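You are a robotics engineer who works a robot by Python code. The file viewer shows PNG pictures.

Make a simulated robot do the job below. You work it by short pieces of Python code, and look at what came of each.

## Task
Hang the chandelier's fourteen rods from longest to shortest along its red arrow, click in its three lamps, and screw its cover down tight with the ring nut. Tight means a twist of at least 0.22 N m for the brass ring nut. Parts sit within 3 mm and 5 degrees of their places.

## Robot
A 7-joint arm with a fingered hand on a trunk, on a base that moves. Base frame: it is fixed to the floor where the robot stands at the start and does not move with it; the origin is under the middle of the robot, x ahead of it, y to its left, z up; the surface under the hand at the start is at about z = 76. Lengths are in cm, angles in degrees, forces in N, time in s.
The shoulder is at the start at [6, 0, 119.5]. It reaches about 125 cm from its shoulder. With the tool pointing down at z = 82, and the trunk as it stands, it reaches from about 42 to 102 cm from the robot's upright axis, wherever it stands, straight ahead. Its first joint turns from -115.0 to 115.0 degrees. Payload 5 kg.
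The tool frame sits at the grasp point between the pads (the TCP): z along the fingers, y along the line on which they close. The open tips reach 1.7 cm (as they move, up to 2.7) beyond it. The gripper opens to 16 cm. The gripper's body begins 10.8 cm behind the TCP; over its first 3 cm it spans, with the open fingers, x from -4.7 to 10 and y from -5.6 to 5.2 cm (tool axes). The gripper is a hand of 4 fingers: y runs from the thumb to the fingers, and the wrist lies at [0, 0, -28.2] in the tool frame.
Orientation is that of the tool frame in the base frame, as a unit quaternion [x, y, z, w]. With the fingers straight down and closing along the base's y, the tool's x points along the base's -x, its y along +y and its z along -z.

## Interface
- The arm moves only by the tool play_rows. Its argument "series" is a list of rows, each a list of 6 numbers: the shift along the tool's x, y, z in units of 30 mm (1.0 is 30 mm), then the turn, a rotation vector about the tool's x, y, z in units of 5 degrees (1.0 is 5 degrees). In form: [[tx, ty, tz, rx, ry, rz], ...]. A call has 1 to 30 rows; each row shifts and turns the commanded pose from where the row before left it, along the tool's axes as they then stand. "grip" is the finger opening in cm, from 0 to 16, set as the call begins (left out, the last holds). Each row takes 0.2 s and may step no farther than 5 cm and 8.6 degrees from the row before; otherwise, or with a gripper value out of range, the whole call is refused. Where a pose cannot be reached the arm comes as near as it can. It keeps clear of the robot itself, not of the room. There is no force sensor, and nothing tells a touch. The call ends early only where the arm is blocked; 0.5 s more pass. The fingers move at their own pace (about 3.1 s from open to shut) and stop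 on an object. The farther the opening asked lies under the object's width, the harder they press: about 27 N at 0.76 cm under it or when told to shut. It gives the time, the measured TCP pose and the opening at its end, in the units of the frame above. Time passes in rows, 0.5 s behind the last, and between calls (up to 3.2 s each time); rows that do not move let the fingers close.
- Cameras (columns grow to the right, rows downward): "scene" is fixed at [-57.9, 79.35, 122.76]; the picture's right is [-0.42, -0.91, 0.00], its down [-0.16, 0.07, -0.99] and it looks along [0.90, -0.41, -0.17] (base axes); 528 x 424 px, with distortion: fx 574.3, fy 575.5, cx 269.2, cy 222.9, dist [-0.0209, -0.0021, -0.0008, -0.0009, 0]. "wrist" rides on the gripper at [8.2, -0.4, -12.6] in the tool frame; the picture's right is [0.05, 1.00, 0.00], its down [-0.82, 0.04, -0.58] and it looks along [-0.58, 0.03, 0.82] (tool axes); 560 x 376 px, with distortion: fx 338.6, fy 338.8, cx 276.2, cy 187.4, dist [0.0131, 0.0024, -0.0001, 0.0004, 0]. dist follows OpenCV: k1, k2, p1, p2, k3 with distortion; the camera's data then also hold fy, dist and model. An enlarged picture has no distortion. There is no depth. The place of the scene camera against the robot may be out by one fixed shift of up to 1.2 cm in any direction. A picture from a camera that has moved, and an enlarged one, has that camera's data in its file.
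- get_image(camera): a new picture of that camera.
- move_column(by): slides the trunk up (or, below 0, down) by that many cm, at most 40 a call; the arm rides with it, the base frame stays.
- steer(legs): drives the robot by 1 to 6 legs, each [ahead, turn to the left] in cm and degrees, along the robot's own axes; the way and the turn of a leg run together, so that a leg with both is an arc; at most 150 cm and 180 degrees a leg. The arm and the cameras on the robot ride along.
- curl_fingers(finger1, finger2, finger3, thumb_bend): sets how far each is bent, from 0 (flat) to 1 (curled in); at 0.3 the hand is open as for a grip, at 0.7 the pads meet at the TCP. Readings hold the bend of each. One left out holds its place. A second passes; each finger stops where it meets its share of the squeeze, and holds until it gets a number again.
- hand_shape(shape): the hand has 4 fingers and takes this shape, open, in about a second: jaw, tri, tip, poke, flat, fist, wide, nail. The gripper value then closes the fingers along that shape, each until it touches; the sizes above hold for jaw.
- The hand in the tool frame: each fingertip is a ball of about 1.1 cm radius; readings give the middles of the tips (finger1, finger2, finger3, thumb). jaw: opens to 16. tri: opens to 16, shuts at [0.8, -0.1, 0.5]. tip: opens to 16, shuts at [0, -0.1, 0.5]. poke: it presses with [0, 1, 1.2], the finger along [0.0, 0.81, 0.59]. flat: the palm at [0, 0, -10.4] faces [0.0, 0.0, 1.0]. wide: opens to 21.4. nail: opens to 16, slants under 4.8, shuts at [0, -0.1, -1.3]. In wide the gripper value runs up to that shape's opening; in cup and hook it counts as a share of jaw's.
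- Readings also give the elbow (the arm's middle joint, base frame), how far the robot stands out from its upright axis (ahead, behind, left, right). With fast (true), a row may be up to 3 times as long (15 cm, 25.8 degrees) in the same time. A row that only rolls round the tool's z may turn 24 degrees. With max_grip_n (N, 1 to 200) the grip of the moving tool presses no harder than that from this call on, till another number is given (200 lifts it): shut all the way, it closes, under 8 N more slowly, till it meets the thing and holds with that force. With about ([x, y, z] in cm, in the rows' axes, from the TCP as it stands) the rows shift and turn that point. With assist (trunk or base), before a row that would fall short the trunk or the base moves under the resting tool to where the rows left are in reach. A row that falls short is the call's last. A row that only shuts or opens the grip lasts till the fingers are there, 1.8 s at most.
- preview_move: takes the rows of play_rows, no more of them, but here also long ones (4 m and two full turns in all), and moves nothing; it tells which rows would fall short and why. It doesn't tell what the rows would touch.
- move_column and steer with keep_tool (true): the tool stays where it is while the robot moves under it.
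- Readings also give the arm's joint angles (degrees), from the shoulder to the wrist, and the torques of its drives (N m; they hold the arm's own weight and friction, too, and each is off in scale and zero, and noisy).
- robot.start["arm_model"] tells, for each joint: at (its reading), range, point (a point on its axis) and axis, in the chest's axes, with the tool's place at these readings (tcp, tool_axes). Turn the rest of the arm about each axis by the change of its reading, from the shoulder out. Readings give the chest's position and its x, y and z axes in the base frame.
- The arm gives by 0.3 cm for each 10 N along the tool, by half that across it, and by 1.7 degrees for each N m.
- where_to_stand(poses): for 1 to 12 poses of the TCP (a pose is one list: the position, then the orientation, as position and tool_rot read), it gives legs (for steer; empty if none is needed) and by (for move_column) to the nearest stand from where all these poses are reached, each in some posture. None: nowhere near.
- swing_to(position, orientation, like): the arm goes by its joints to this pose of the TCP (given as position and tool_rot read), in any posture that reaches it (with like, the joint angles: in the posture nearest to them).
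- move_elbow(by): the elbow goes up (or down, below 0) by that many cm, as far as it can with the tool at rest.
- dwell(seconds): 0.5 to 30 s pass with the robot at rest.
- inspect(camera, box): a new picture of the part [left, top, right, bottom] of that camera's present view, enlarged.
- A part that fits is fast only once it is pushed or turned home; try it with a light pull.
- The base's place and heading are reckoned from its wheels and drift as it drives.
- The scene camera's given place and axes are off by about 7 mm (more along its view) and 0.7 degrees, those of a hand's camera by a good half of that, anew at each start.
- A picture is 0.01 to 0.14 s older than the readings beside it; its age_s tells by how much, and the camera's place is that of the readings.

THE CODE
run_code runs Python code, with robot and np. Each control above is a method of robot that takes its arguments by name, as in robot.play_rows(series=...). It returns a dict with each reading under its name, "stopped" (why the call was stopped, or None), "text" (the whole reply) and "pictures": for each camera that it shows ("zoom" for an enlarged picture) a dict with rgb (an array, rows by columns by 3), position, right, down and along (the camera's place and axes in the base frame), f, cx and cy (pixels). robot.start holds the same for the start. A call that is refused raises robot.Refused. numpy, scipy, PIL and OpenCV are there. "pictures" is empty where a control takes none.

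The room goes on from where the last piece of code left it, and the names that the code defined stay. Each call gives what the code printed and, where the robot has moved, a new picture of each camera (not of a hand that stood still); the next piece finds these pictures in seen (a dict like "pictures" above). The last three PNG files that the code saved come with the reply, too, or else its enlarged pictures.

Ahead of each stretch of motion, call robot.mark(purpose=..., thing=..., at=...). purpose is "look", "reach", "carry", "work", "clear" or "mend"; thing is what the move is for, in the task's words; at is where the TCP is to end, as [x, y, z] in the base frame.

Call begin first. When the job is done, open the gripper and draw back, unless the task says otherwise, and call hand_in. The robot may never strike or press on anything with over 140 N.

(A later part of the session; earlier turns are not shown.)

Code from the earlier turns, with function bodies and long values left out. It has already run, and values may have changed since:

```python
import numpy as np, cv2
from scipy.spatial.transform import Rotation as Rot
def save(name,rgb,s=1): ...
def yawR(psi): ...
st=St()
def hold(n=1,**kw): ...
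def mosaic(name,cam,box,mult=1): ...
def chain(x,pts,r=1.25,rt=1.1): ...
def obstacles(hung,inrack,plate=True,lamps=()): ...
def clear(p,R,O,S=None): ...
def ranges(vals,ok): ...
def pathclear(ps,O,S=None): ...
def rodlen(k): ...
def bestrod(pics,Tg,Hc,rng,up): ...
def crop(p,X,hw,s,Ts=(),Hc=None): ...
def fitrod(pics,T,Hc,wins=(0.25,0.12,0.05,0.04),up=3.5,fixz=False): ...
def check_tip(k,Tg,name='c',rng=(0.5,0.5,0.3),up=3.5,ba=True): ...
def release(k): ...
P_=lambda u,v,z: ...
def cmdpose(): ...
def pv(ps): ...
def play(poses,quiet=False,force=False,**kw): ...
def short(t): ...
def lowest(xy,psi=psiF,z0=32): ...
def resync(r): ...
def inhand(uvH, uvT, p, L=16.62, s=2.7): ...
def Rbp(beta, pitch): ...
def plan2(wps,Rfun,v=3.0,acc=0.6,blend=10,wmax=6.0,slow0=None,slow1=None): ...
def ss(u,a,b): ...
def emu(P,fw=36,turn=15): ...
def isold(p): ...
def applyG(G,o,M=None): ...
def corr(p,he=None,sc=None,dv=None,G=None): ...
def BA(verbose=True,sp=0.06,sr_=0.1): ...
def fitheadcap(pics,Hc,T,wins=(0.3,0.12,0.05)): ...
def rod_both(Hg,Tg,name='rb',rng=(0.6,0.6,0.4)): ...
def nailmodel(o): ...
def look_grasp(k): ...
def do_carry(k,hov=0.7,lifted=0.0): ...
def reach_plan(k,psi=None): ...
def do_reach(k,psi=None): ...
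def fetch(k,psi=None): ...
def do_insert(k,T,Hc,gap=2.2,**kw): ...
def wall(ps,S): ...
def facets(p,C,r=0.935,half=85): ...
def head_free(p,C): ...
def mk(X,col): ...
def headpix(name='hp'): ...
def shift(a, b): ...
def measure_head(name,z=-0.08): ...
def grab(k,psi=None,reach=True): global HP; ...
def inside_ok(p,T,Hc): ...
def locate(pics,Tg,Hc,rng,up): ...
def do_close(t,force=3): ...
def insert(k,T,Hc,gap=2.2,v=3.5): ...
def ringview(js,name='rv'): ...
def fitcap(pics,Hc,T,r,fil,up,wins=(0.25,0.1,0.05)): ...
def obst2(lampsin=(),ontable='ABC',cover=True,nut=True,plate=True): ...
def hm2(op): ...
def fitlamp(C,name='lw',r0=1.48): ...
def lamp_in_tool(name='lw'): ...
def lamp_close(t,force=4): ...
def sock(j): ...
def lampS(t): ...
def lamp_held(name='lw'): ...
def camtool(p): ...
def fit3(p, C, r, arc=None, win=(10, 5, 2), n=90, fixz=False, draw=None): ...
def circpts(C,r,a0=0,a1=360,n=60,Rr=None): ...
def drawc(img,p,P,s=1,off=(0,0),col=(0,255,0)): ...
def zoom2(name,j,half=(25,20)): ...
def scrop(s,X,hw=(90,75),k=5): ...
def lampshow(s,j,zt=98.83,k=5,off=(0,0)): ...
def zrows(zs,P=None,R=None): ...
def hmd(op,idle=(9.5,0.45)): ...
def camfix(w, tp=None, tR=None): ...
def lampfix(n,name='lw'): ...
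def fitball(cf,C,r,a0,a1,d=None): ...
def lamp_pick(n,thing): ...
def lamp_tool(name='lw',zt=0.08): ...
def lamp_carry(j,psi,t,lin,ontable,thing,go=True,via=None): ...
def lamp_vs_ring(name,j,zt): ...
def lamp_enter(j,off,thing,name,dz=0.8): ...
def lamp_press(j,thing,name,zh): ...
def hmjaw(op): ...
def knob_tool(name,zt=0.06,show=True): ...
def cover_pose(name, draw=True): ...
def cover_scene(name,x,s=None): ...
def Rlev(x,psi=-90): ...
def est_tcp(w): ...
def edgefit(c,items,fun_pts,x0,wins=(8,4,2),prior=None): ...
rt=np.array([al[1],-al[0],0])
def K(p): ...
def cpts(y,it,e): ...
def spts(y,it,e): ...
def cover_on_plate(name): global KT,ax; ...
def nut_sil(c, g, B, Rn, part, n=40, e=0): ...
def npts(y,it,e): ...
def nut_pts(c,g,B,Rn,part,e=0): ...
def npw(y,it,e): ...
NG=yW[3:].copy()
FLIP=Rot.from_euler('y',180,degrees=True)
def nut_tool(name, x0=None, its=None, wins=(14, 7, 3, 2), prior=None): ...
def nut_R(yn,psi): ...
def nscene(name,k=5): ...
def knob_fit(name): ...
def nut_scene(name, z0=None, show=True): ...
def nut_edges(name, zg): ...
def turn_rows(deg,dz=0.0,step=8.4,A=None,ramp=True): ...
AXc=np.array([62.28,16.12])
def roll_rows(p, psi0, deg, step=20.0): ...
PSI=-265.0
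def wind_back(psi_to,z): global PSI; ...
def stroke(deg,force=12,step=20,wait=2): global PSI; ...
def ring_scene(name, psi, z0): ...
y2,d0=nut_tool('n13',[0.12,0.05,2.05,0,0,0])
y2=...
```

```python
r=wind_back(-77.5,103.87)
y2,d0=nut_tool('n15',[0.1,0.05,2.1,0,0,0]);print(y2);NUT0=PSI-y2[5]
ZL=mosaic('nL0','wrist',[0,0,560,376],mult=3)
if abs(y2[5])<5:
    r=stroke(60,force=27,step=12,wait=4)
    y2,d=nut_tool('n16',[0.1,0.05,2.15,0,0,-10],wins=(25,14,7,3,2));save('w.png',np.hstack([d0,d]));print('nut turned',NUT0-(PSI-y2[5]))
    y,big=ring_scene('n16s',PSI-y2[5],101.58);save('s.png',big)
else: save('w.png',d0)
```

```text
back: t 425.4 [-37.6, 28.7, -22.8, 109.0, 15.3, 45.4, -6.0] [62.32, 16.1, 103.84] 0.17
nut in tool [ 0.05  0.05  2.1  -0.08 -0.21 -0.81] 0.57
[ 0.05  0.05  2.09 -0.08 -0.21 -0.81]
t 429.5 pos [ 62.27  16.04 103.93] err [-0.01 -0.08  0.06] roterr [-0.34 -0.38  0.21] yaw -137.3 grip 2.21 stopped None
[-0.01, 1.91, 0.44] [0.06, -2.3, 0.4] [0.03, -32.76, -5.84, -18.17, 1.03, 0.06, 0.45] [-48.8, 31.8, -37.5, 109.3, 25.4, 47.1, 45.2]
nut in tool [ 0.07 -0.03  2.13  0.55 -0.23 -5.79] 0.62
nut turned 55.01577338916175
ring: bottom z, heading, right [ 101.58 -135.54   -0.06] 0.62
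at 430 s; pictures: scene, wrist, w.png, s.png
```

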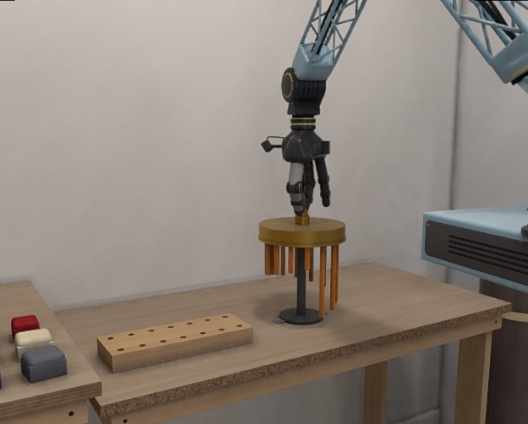

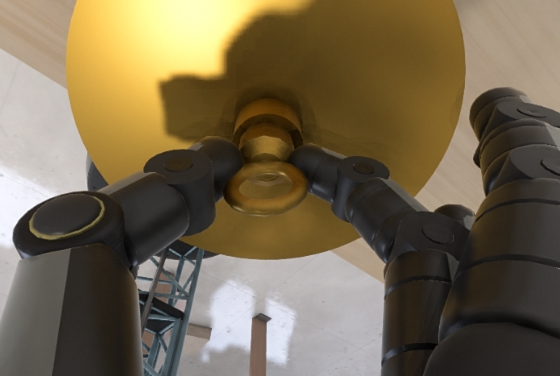

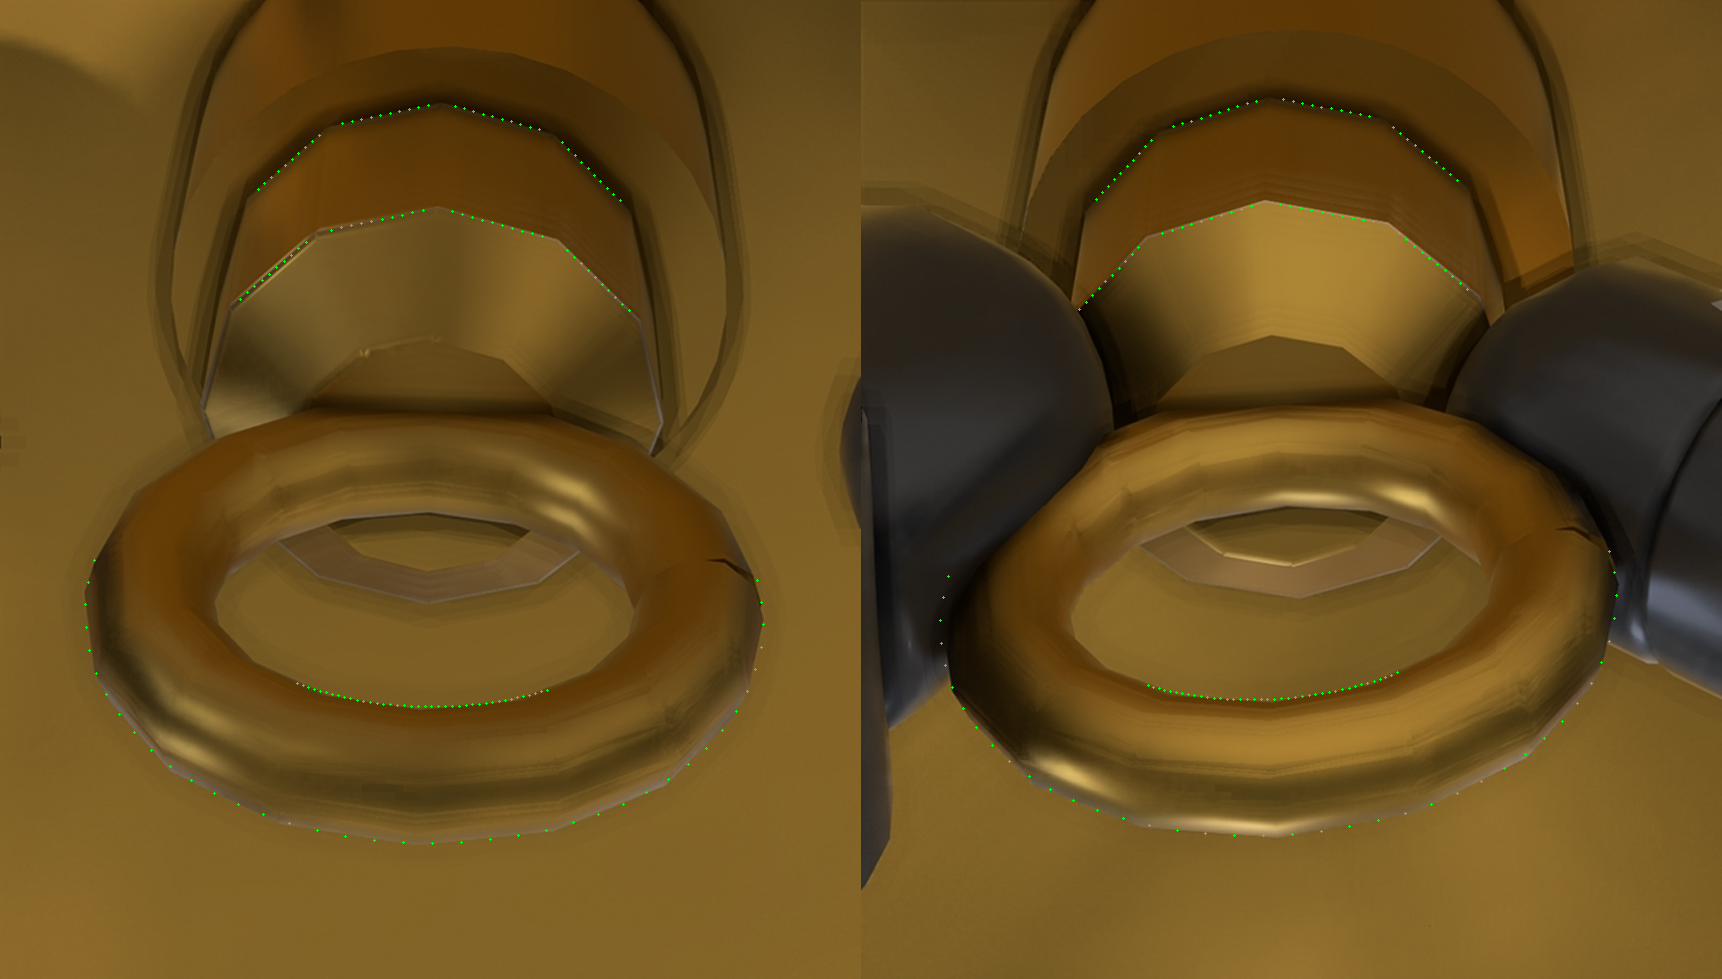

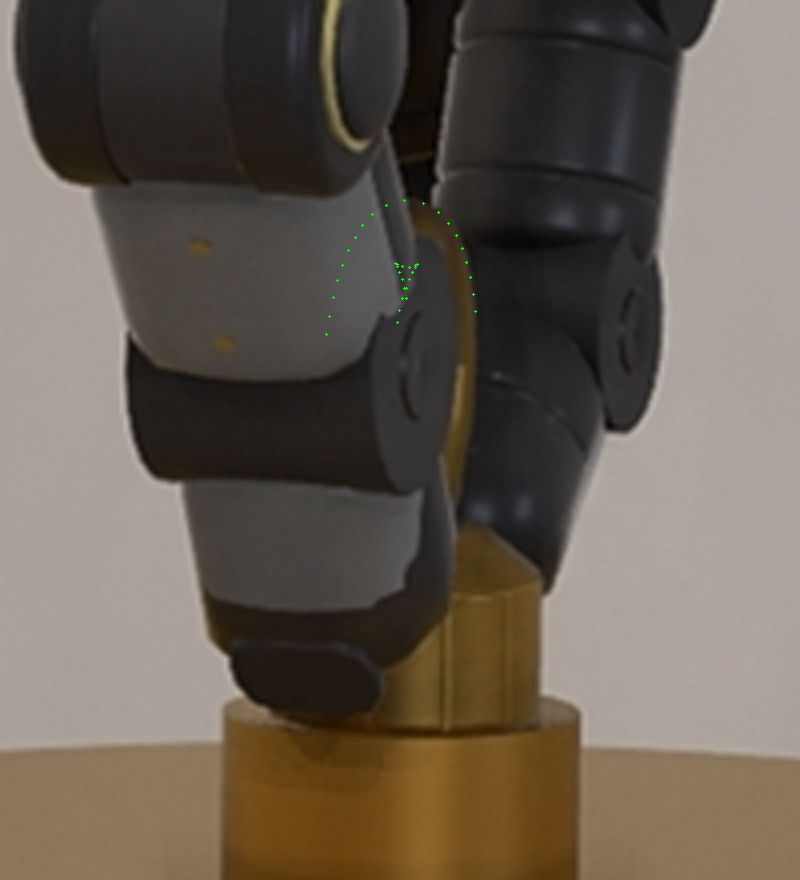

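```python
r=stroke(25,force=27,step=8,wait=0)
y2,d=nut_tool('n17',[0.07,0.0,2.13,0,0,-12],wins=(35,20,14,7,3,2));save('w.png',d);print('nut turned',NUT0-(PSI-y2[5]))
```

```text
t 430.8 pos [ 62.8   16.13 103.97] err [0.52 0.01 0.1 ] roterr [ 0.28 -0.31 -0.01] yaw -162.5 grip 1.99 stopped None
[0.01, 1.8, 0.5] [-0.06, -1.85, 0.13] [0.22, -29.85, -4.88, -9.28, -0.2, 3.94, 0.19] [-52.2, 33.6, -42.8, 108.7, 30.1, 49.0, 66.4]
nut in tool [ -0.32  -0.61   2.27   8.78   2.11 -28.81] 0.64
nut turned 56.99561420374661
at 431 s; pictures: scene, wrist, w.png
```

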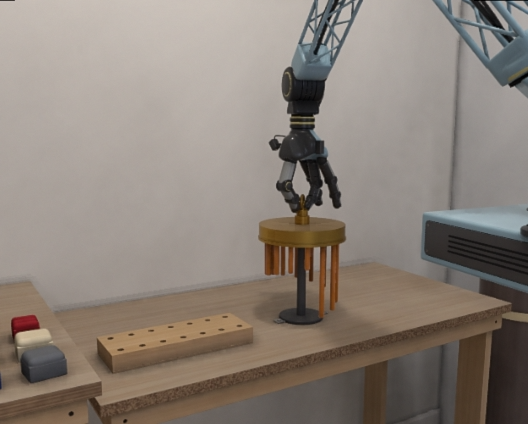

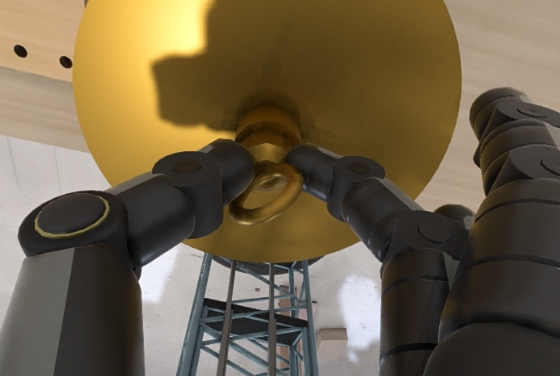

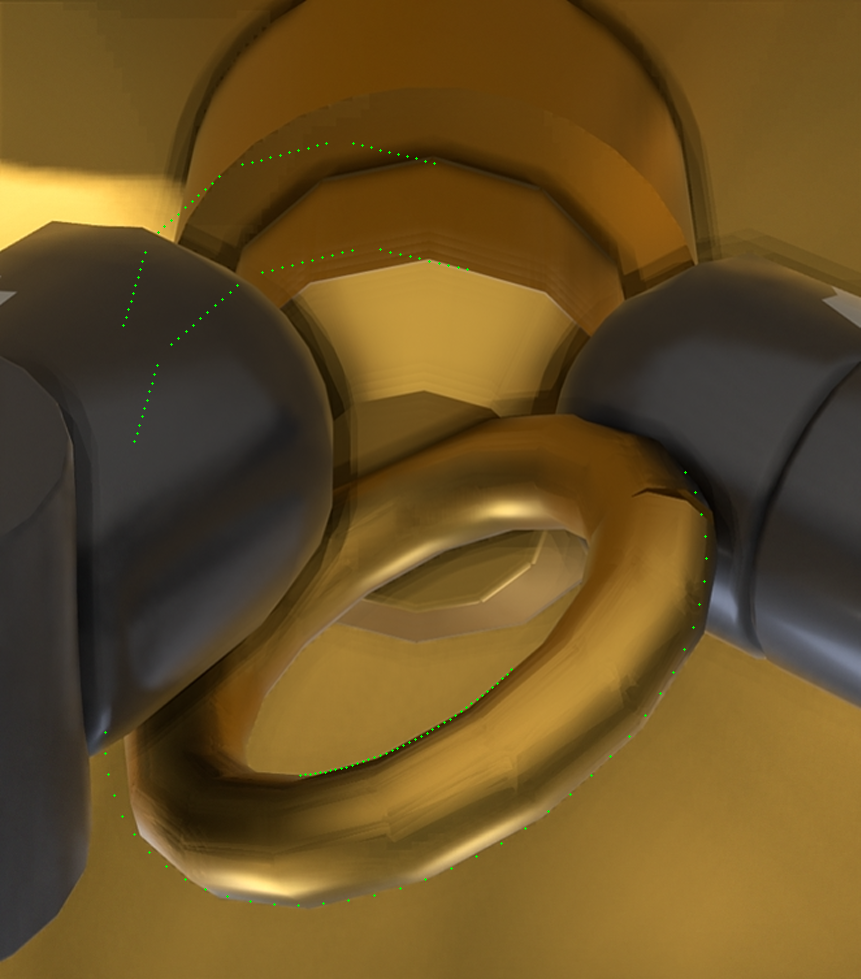

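```python
its2=[('poly',0,a) for a in (150,180,210,240)]+[('poly',1,a) for a in (150,180,210,240)]+[('out',20,160),('in',60,120)]
its2b=[('poly',0,a) for a in (90,120,150,180)]+[('poly',1,a) for a in (120,150)]+[('out',20,160),('in',60,120)]
y2,d0=nut_tool('n17',[-0.35,0.02,2.2,0,0,-31.5],its=its2b,wins=(14,7,3,2),prior=lambda y:y[3:5]*10);print('nut turned',NUT0-(PSI-y2[5]))
r=hold(1,grip=5.0);print(r['joint torques'],r['fingertips'])
y2,d=nut_tool('n18',[0.08,0.05,2.12,0,0,-31.5],its=its2b,wins=(20,14,7,3,2),prior=lambda y:y[3:5]*10);print('nut turned',NUT0-(PSI-y2[5]),'heading',PSI-y2[5]);save('w.png',np.hstack([d0,d]))
s=cover_on_plate('cvp');save('s.png',s['rgb'],2)
```

```text
nut in tool [ -0.4   -0.     2.27   0.4   -0.83 -30.89] 0.74
nut turned 54.91655950856128
t 433.1 pos [ 62.19  15.98 103.75] err [-0.09 -0.14 -0.12] roterr [0.1  0.13 0.22] yaw -162.3 grip 5.12 stopped None
[-0.45, -34.21, -7.1, -15.31, 0.45, 0.13, 0.23] [[3.02, 12.29, -1.26], [0.03, 3.56, 0.54], [-2.96, 12.18, -1.17], [-0.05, -3.83, 0.42]]
nut in tool [  0.13   0.03   2.1    0.33  -0.49 -31.17] 0.73
nut turned 54.63520950907872 heading -131.33011136166607
cover: right, up, roll, pitch, along [-0.02  0.04  0.   -0.   -0.34] 0.975103734439834
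plate lower edge (array([ 0.01, -0.03, 10.57]), 0.975)
at 433 s; pictures: scene, wrist, w.png, s.png
```

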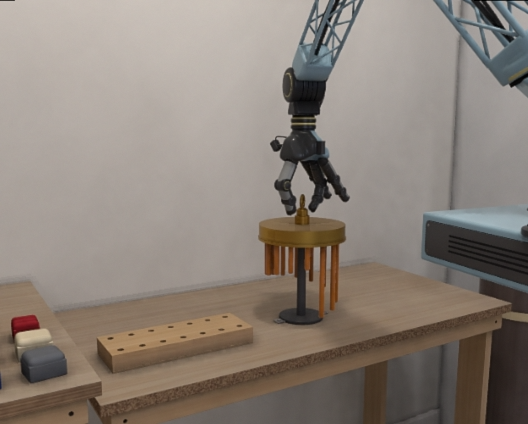

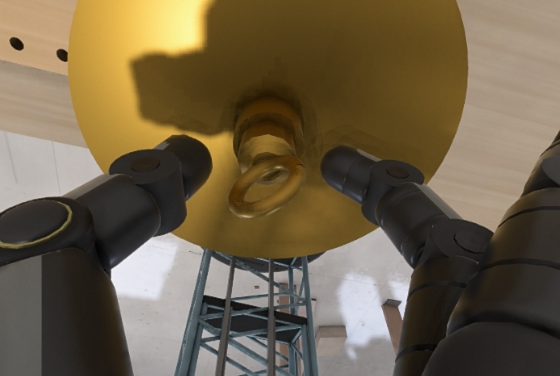

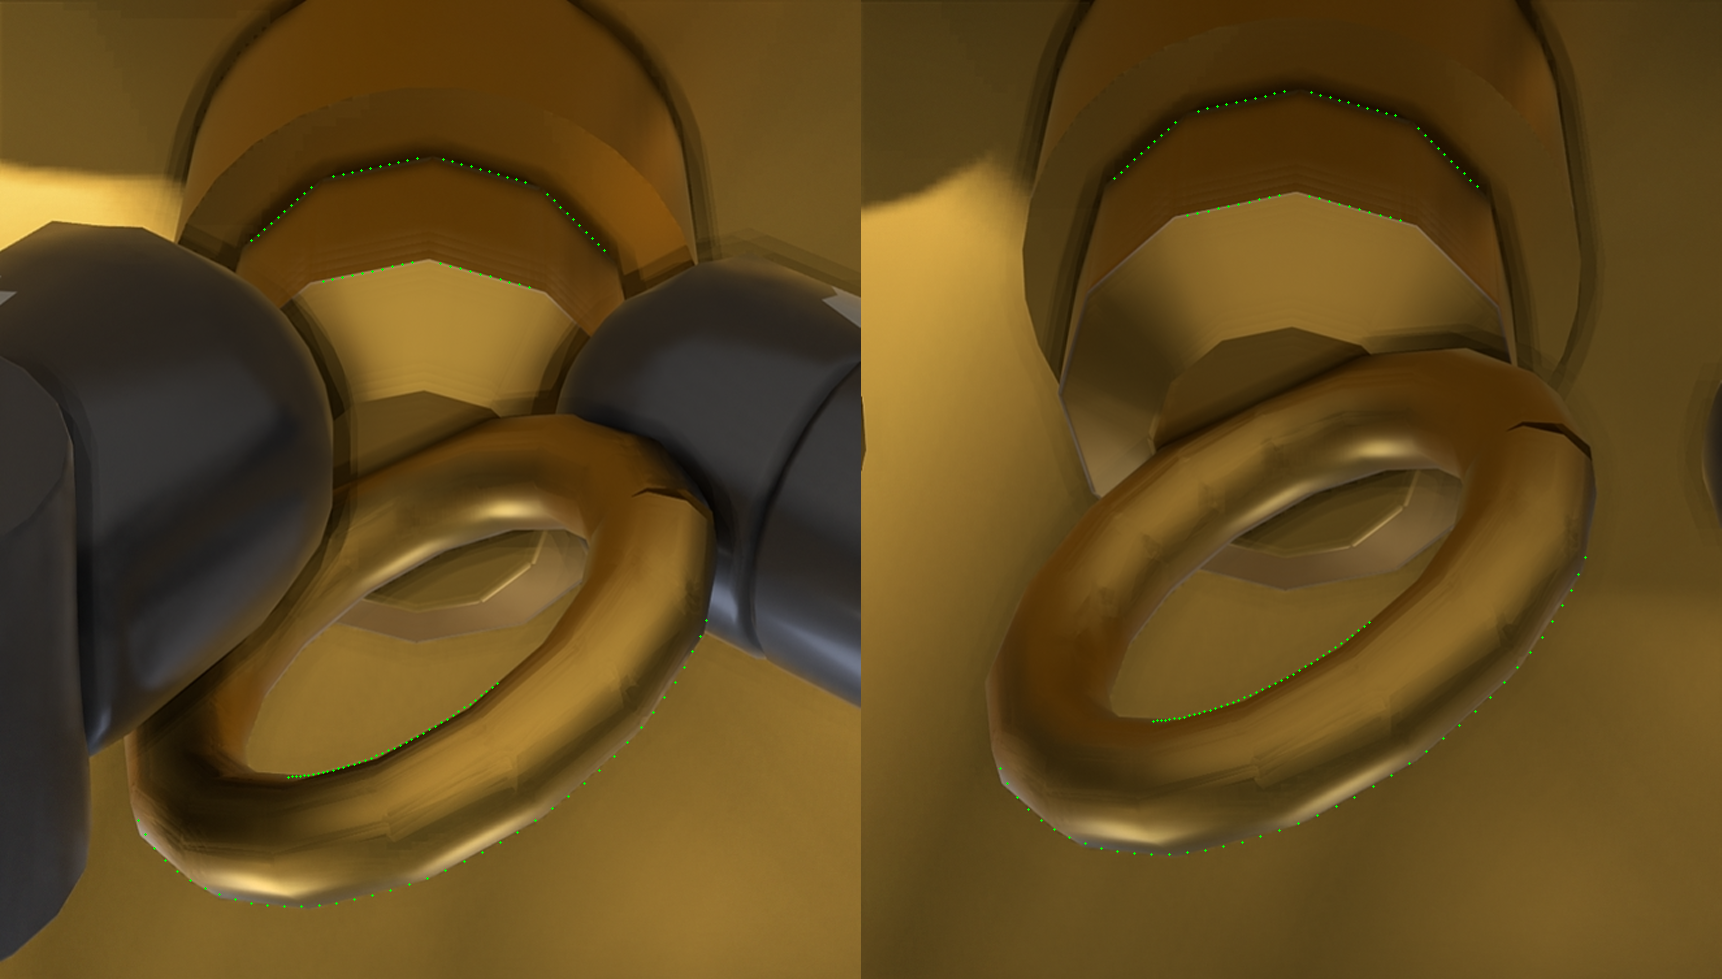

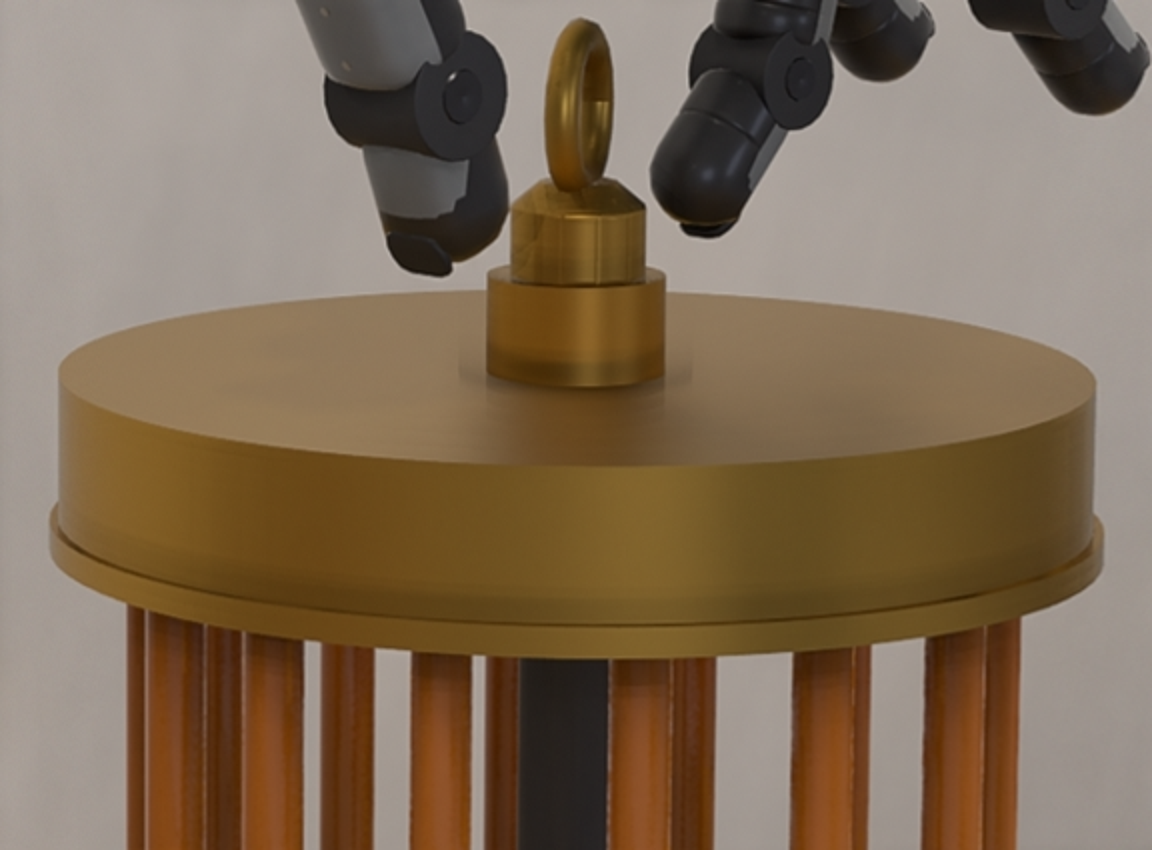

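```python
NH=-131.4
pA=np.r_[AXc,105.43];P0=st.p.copy()
ps=[(P0+(pA-P0)*u,yawR(PSI+a)) for u,a in ((0.15,4),(0.45,12),(0.8,20.4),(1.0,28.8))]+roll_rows(pA,PSI+28.8,PSI+28.8-(-56),step=22)
robot.mark(purpose='work',thing='ring nut',at=[float(v) for v in pA])
r=play(ps,quiet=True);PSI=-56.0;TQ0=[r['joint torques'][6]]
r=hold(1,grip=0.8);print(r['fingertips'],r['joint torques'],r['joint angles']);TQ0.append(r['joint torques'][6])
w=mosaic('e0','wrist',[205,105,335,235]);save('w.png',w['rgb'])
s,(big,c_,o_)=nscene('e0s',4);save('s.png',big)
```

```text
t 437.3 pos [ 62.32  16.07 105.55] err [ 0.04 -0.05  0.12] roterr [ 0.01  0.26 -0.05] yaw -56.1 grip 0.74 stopped None
[[2.98, 12.34, -1.53], [0.0, 1.43, 0.74], [-2.96, 12.5, -1.51], [0.04, -1.72, 0.41]] [-0.83, -33.56, -2.44, -17.47, 0.74, 0.14, 0.17] [-33.6, 26.8, -17.8, 108.5, 11.1, 46.6, -24.0]
at 437 s; pictures: scene, wrist, w.png, s.png
```

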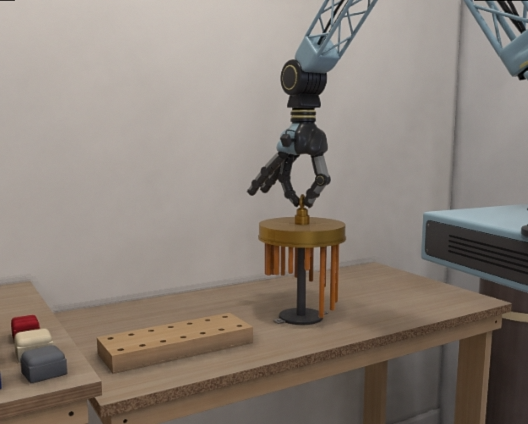

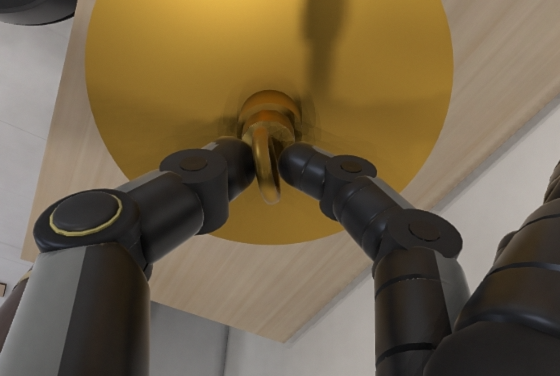

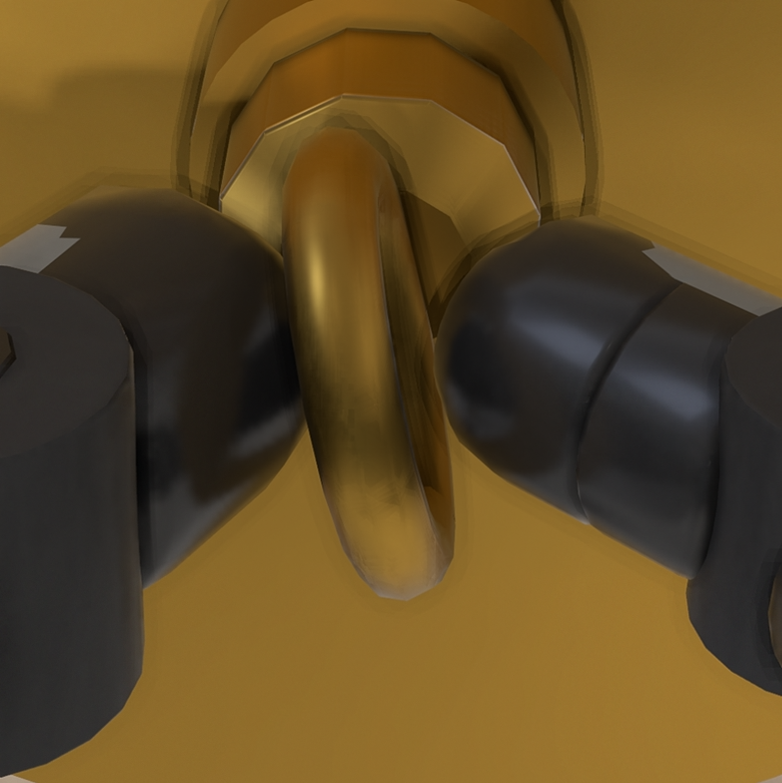

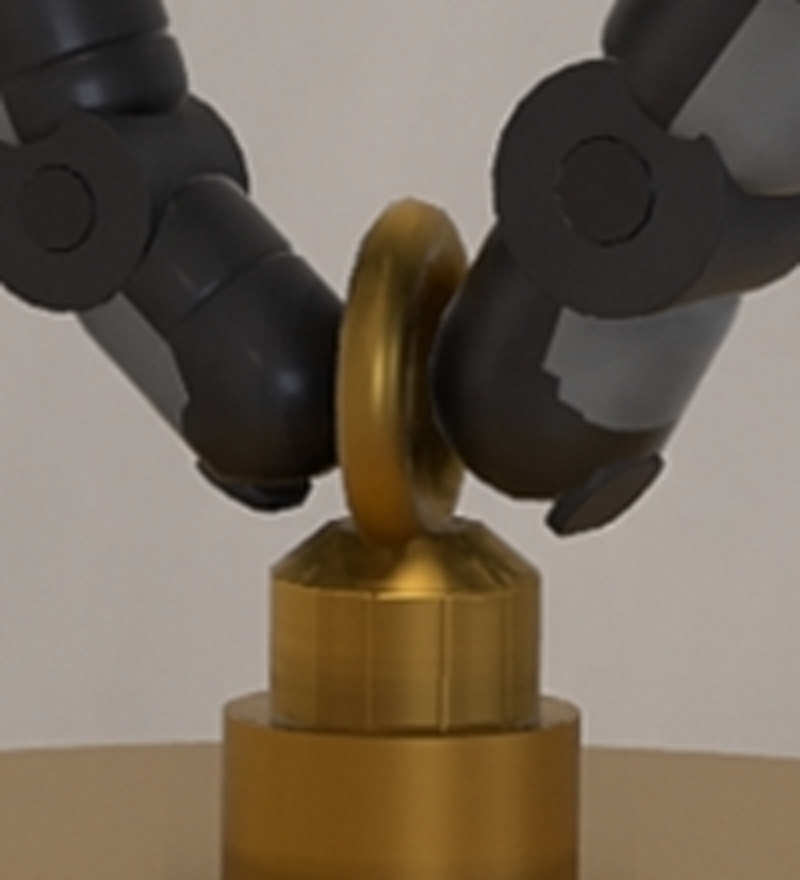

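```python
def tq(n=5):
    v=[]
    for i in range(n):
        r=robot.dwell(seconds=0.5);st.last=r;v.append(r['joint torques'][6])
    return v
TQ0+=tq(3);print('rest',TQ0,np.mean(TQ0))
def nut_head(name,a0):
    its=[('poly',0,a) for a in range(0,360,30) if abs(((a+15-a0-180)+180)%360-180)<50]
    its+=[('poly',1,p[2]) for p in its]+[('out',50,130)]
    w=mosaic(name,'wrist',[205,100,335,235]);c=camfix(w,np.zeros(3),Rot.identity())
    f=lambda y,it,e: nut_pts(c,NG,y[:3],Rot.from_rotvec([0,0,y[3]],degrees=True)*FLIP,it,e)
    best=None
    for da in (0,-4,4):
        y,fr=edgefit(c,its,f,[0.08,0.05,3.7,a0+da],wins=(14,7,3,2))
        if best is None or fr>best[1]: best=(y,fr)
    y,fr=best;d=w['rgb'].copy()
    for it in its: drawc(d,c,f(y,it,0))
    print('nut in tool',y.round(2),round(fr,2),'heading',round(PSI-y[3],2));return y,d
y0,d0=nut_head('e0',75.4)
r=play(roll_rows(st.p,PSI,26,step=7));PSI-=26;print(r['fingertips'][1],r['fingertips'][3],r['joint torques'])
v=[r['joint torques'][6]]+tq(3);print('torque',v,np.mean(v)-0.226)
y1,d=nut_head('e1',50.5);save('w.png',np.hstack([d0,d]))
s,(big,c_,o_)=nscene('e1s',4);save('s.png',big)
```

```text
rest [0.41, 0.17, 0.42, 0.27, 0.14] 0.28200000000000003
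nut in tool [ 0.1   0.05  3.67 75.46] 0.74 heading -131.46
t 440.0 pos [ 62.36  16.02 105.54] err [ 0.08 -0.1   0.11] roterr [-0.08 -0.09  0.19] yaw -81.8 grip 0.81 stopped None
[0.0, 1.43, 0.74] [-0.05, -1.82, 0.48] [-0.67, -32.37, -2.62, -16.7, 0.79, -0.22, 0.23]
torque [0.23, 0.3, 0.36, 0.4] 0.0965
nut in tool [ 0.13  0.    3.74 50.58] 0.72 heading -132.58
at 442 s; pictures: scene, wrist, w.png, s.png
```

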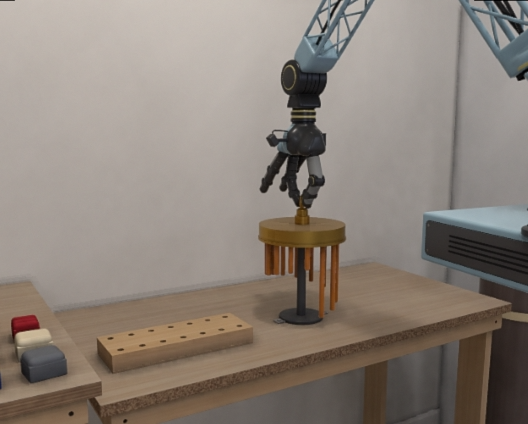

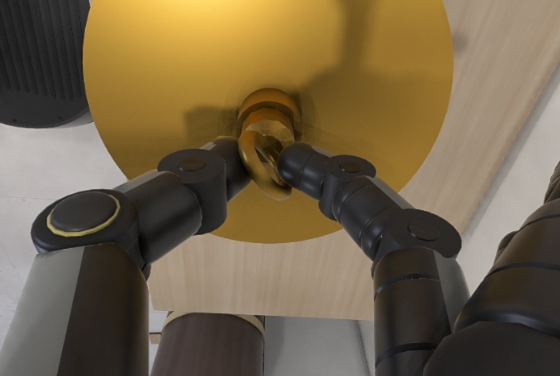

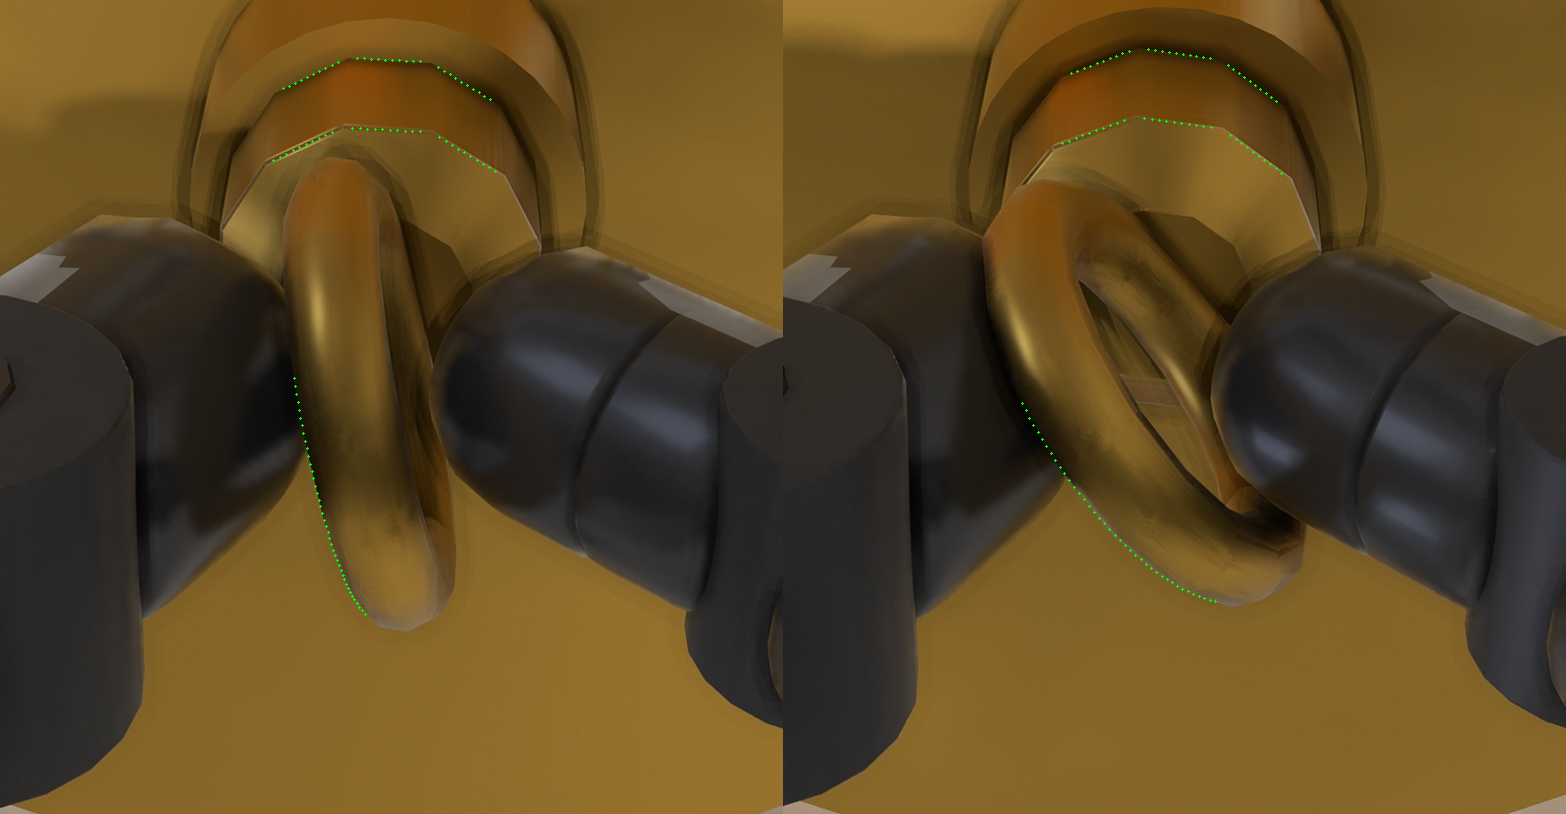

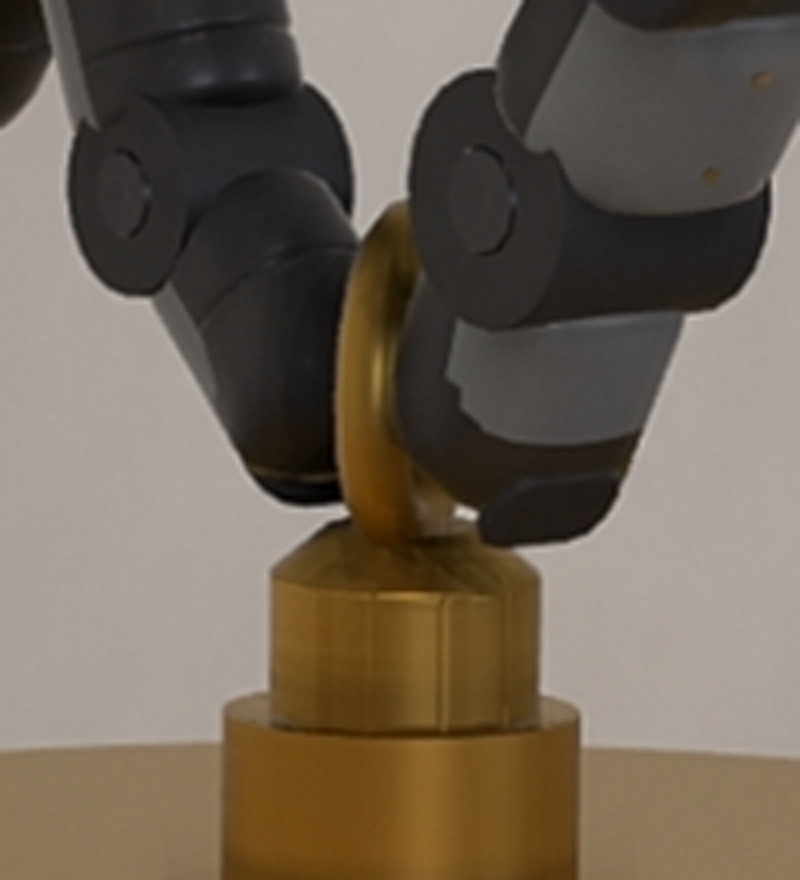

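```python
r=play(roll_rows(st.p,PSI,10,step=5));PSI-=10;print(r['fingertips'][1],r['fingertips'][3],r['joint torques'])
v=[r['joint torques'][6]]+tq(3);print('torque',v,np.mean(v)-0.235)
y2,d=nut_head('e2',44);save('w.png',d)
s,(big,c_,o_)=nscene('e2s',4);save('s.png',big)
```

```text
t 442.7 pos [ 62.3   16.01 105.51] err [ 0.02 -0.11  0.08] roterr [-0.16 -0.16  0.54] yaw -91.5 grip 0.88 stopped None
[0.0, 1.59, 0.63] [0.0, -1.73, 0.41] [-0.3, -32.67, -3.32, -16.91, 0.84, -0.34, 0.37]
torque [0.37, 0.34, 0.63, 0.44] 0.20999999999999996
nut in tool [ 0.15  0.03  3.76 48.85] 0.68 heading -140.85
at 444 s; pictures: scene, wrist, w.png, s.png
```

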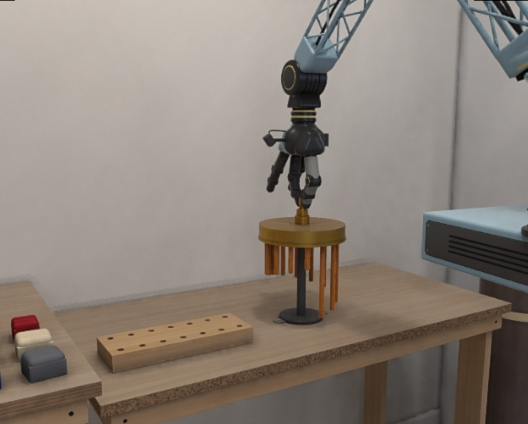

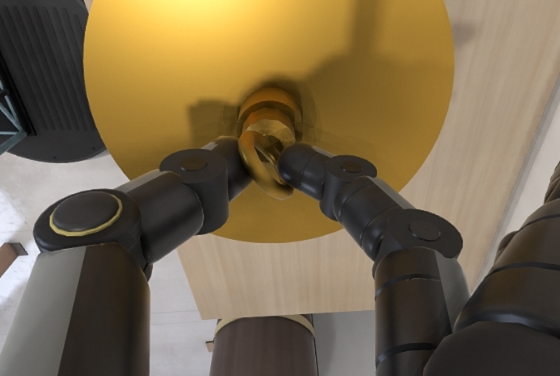

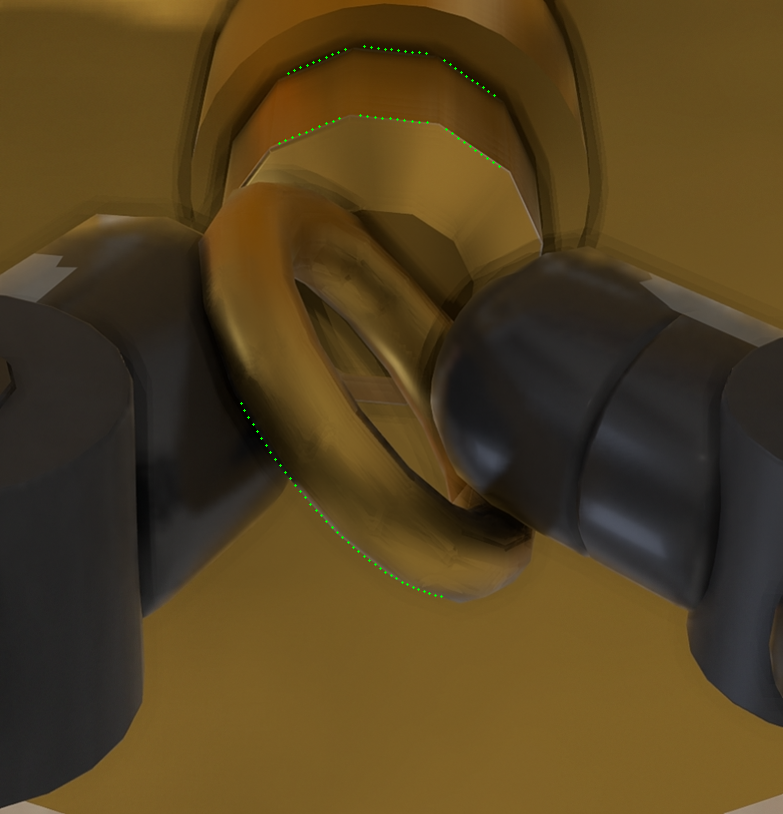

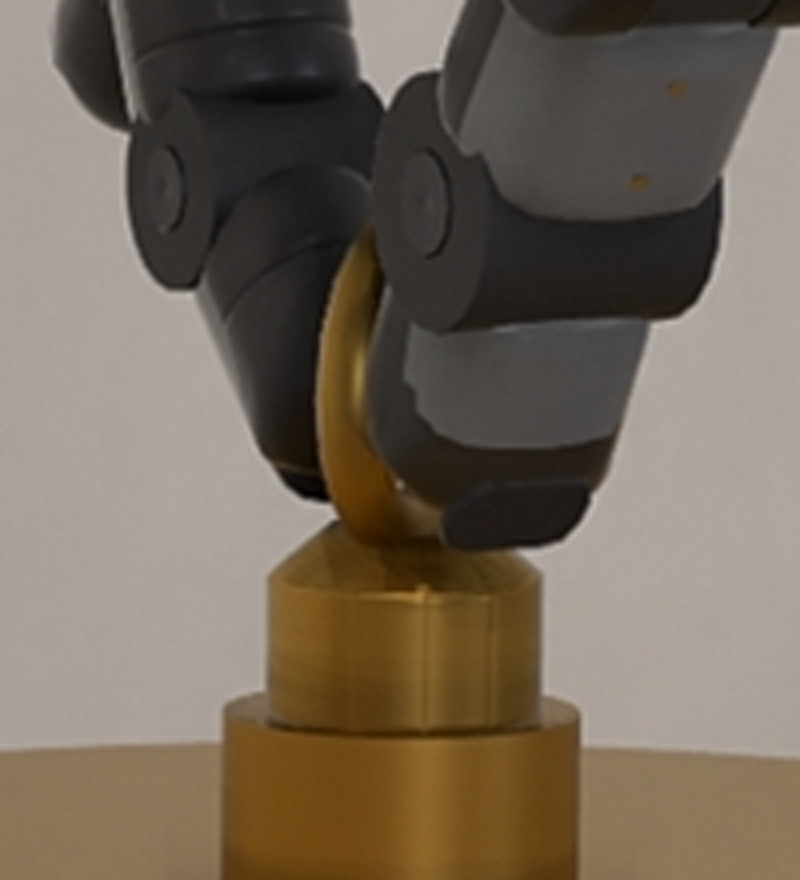

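```python
r=play(roll_rows(st.p,PSI,13,step=5));PSI-=13;print(r['fingertips'][1],r['fingertips'][3],r['joint torques'])
v=[r['joint torques'][6]]+tq(3);print('torque',v,np.mean(v)-0.235)
y2,d=nut_head('e3',45);save('w.png',d)
s,(big,c_,o_)=nscene('e3s',4);save('s.png',big)
```

```text
t 445.5 pos [ 62.19  15.89 105.51] err [-0.09 -0.23  0.08] roterr [-0.11 -0.23  0.62] yaw -104.4 grip 1.04 stopped None
[0.03, 1.52, 0.63] [0.0, -1.81, 0.45] [-1.33, -33.91, -4.37, -17.2, 1.08, 0.02, 0.57]
torque [0.57, 0.67, 0.47, 0.42] 0.2975
nut in tool [ 0.14  0.    3.75 46.44] 0.67 heading -151.44
at 447 s; pictures: scene, wrist, w.png, s.png
```

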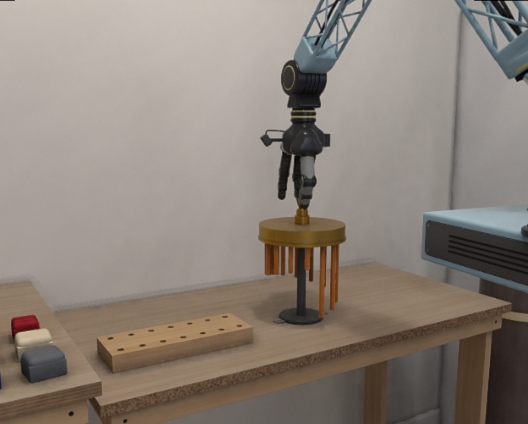

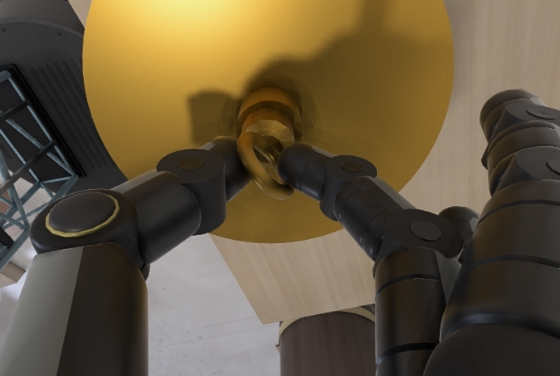

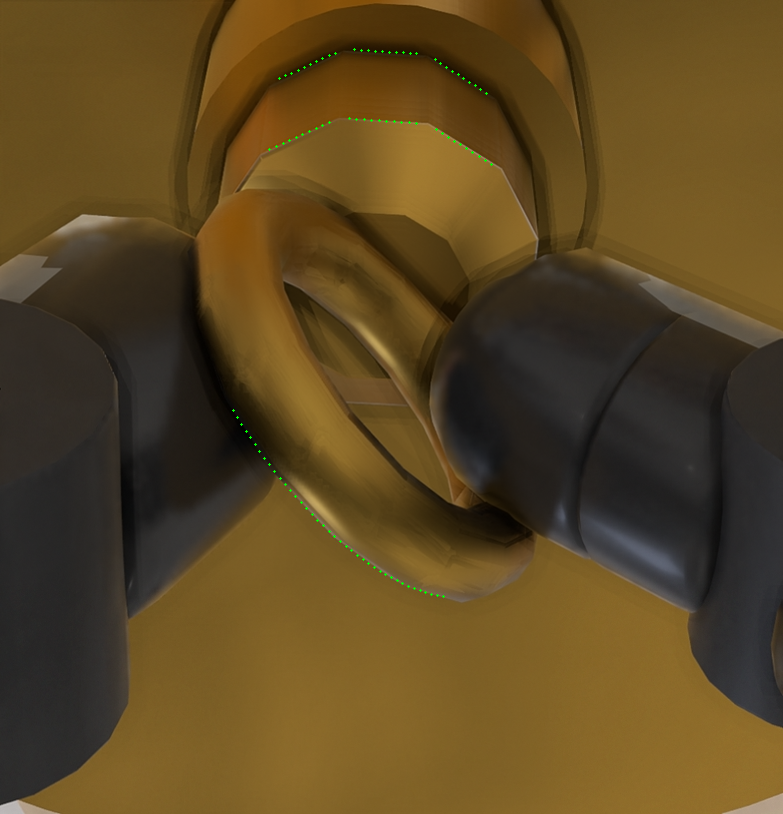

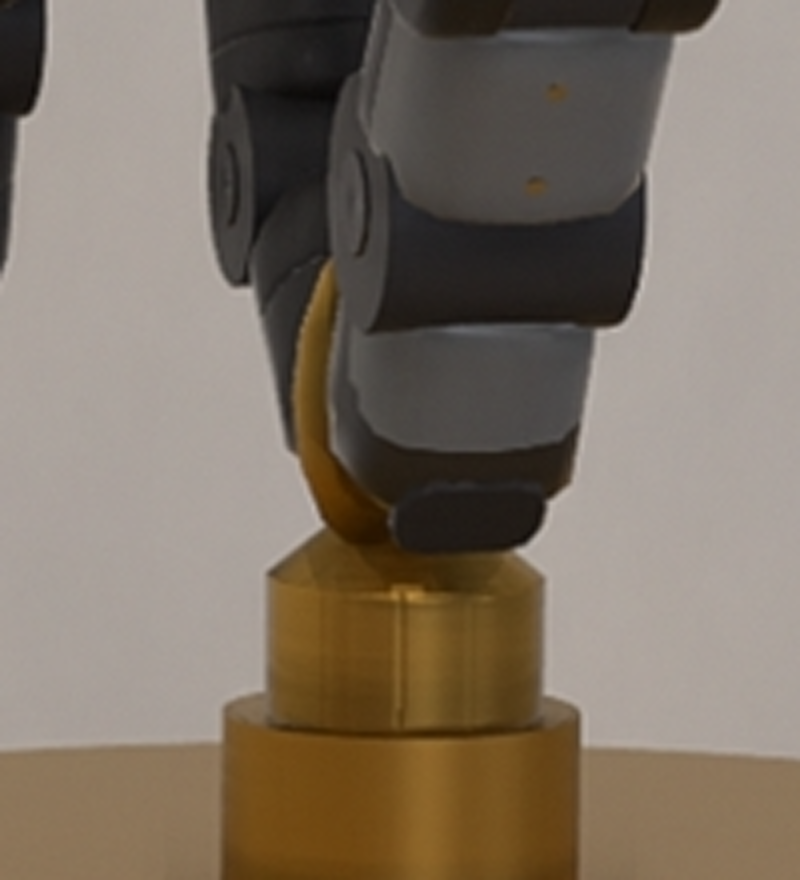

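```python
r=play(roll_rows(st.p,PSI,8,step=4));PSI-=8;print(r['fingertips'][1],r['fingertips'][3],r['joint torques'])
v=[r['joint torques'][6]]+tq(5);print('torque',v,np.mean(v)-0.235)
y2,d=nut_head('e4',44);save('w.png',d)
LA=mosaic('loadA','wrist',[0,0,560,376],mult=2)
s,(big,c_,o_)=nscene('e4s',4);save('s.png',big)
```

```text
t 448.1 pos [ 62.19  15.9  105.53] err [-0.09 -0.22  0.1 ] roterr [0.03 0.16 1.08] yaw -111.9 grip 1.05 stopped None
[0.0, 1.61, 0.72] [-0.08, -1.9, 0.41] [-0.79, -32.72, -4.21, -16.41, 1.11, -0.33, 0.77]
torque [0.77, 0.74, 0.69, 0.73, 0.77, 0.65] 0.4900000000000001
nut in tool [ 0.11  0.01  3.79 45.12] 0.51 heading -158.12
at 451 s; pictures: scene, wrist, w.png, s.png
```

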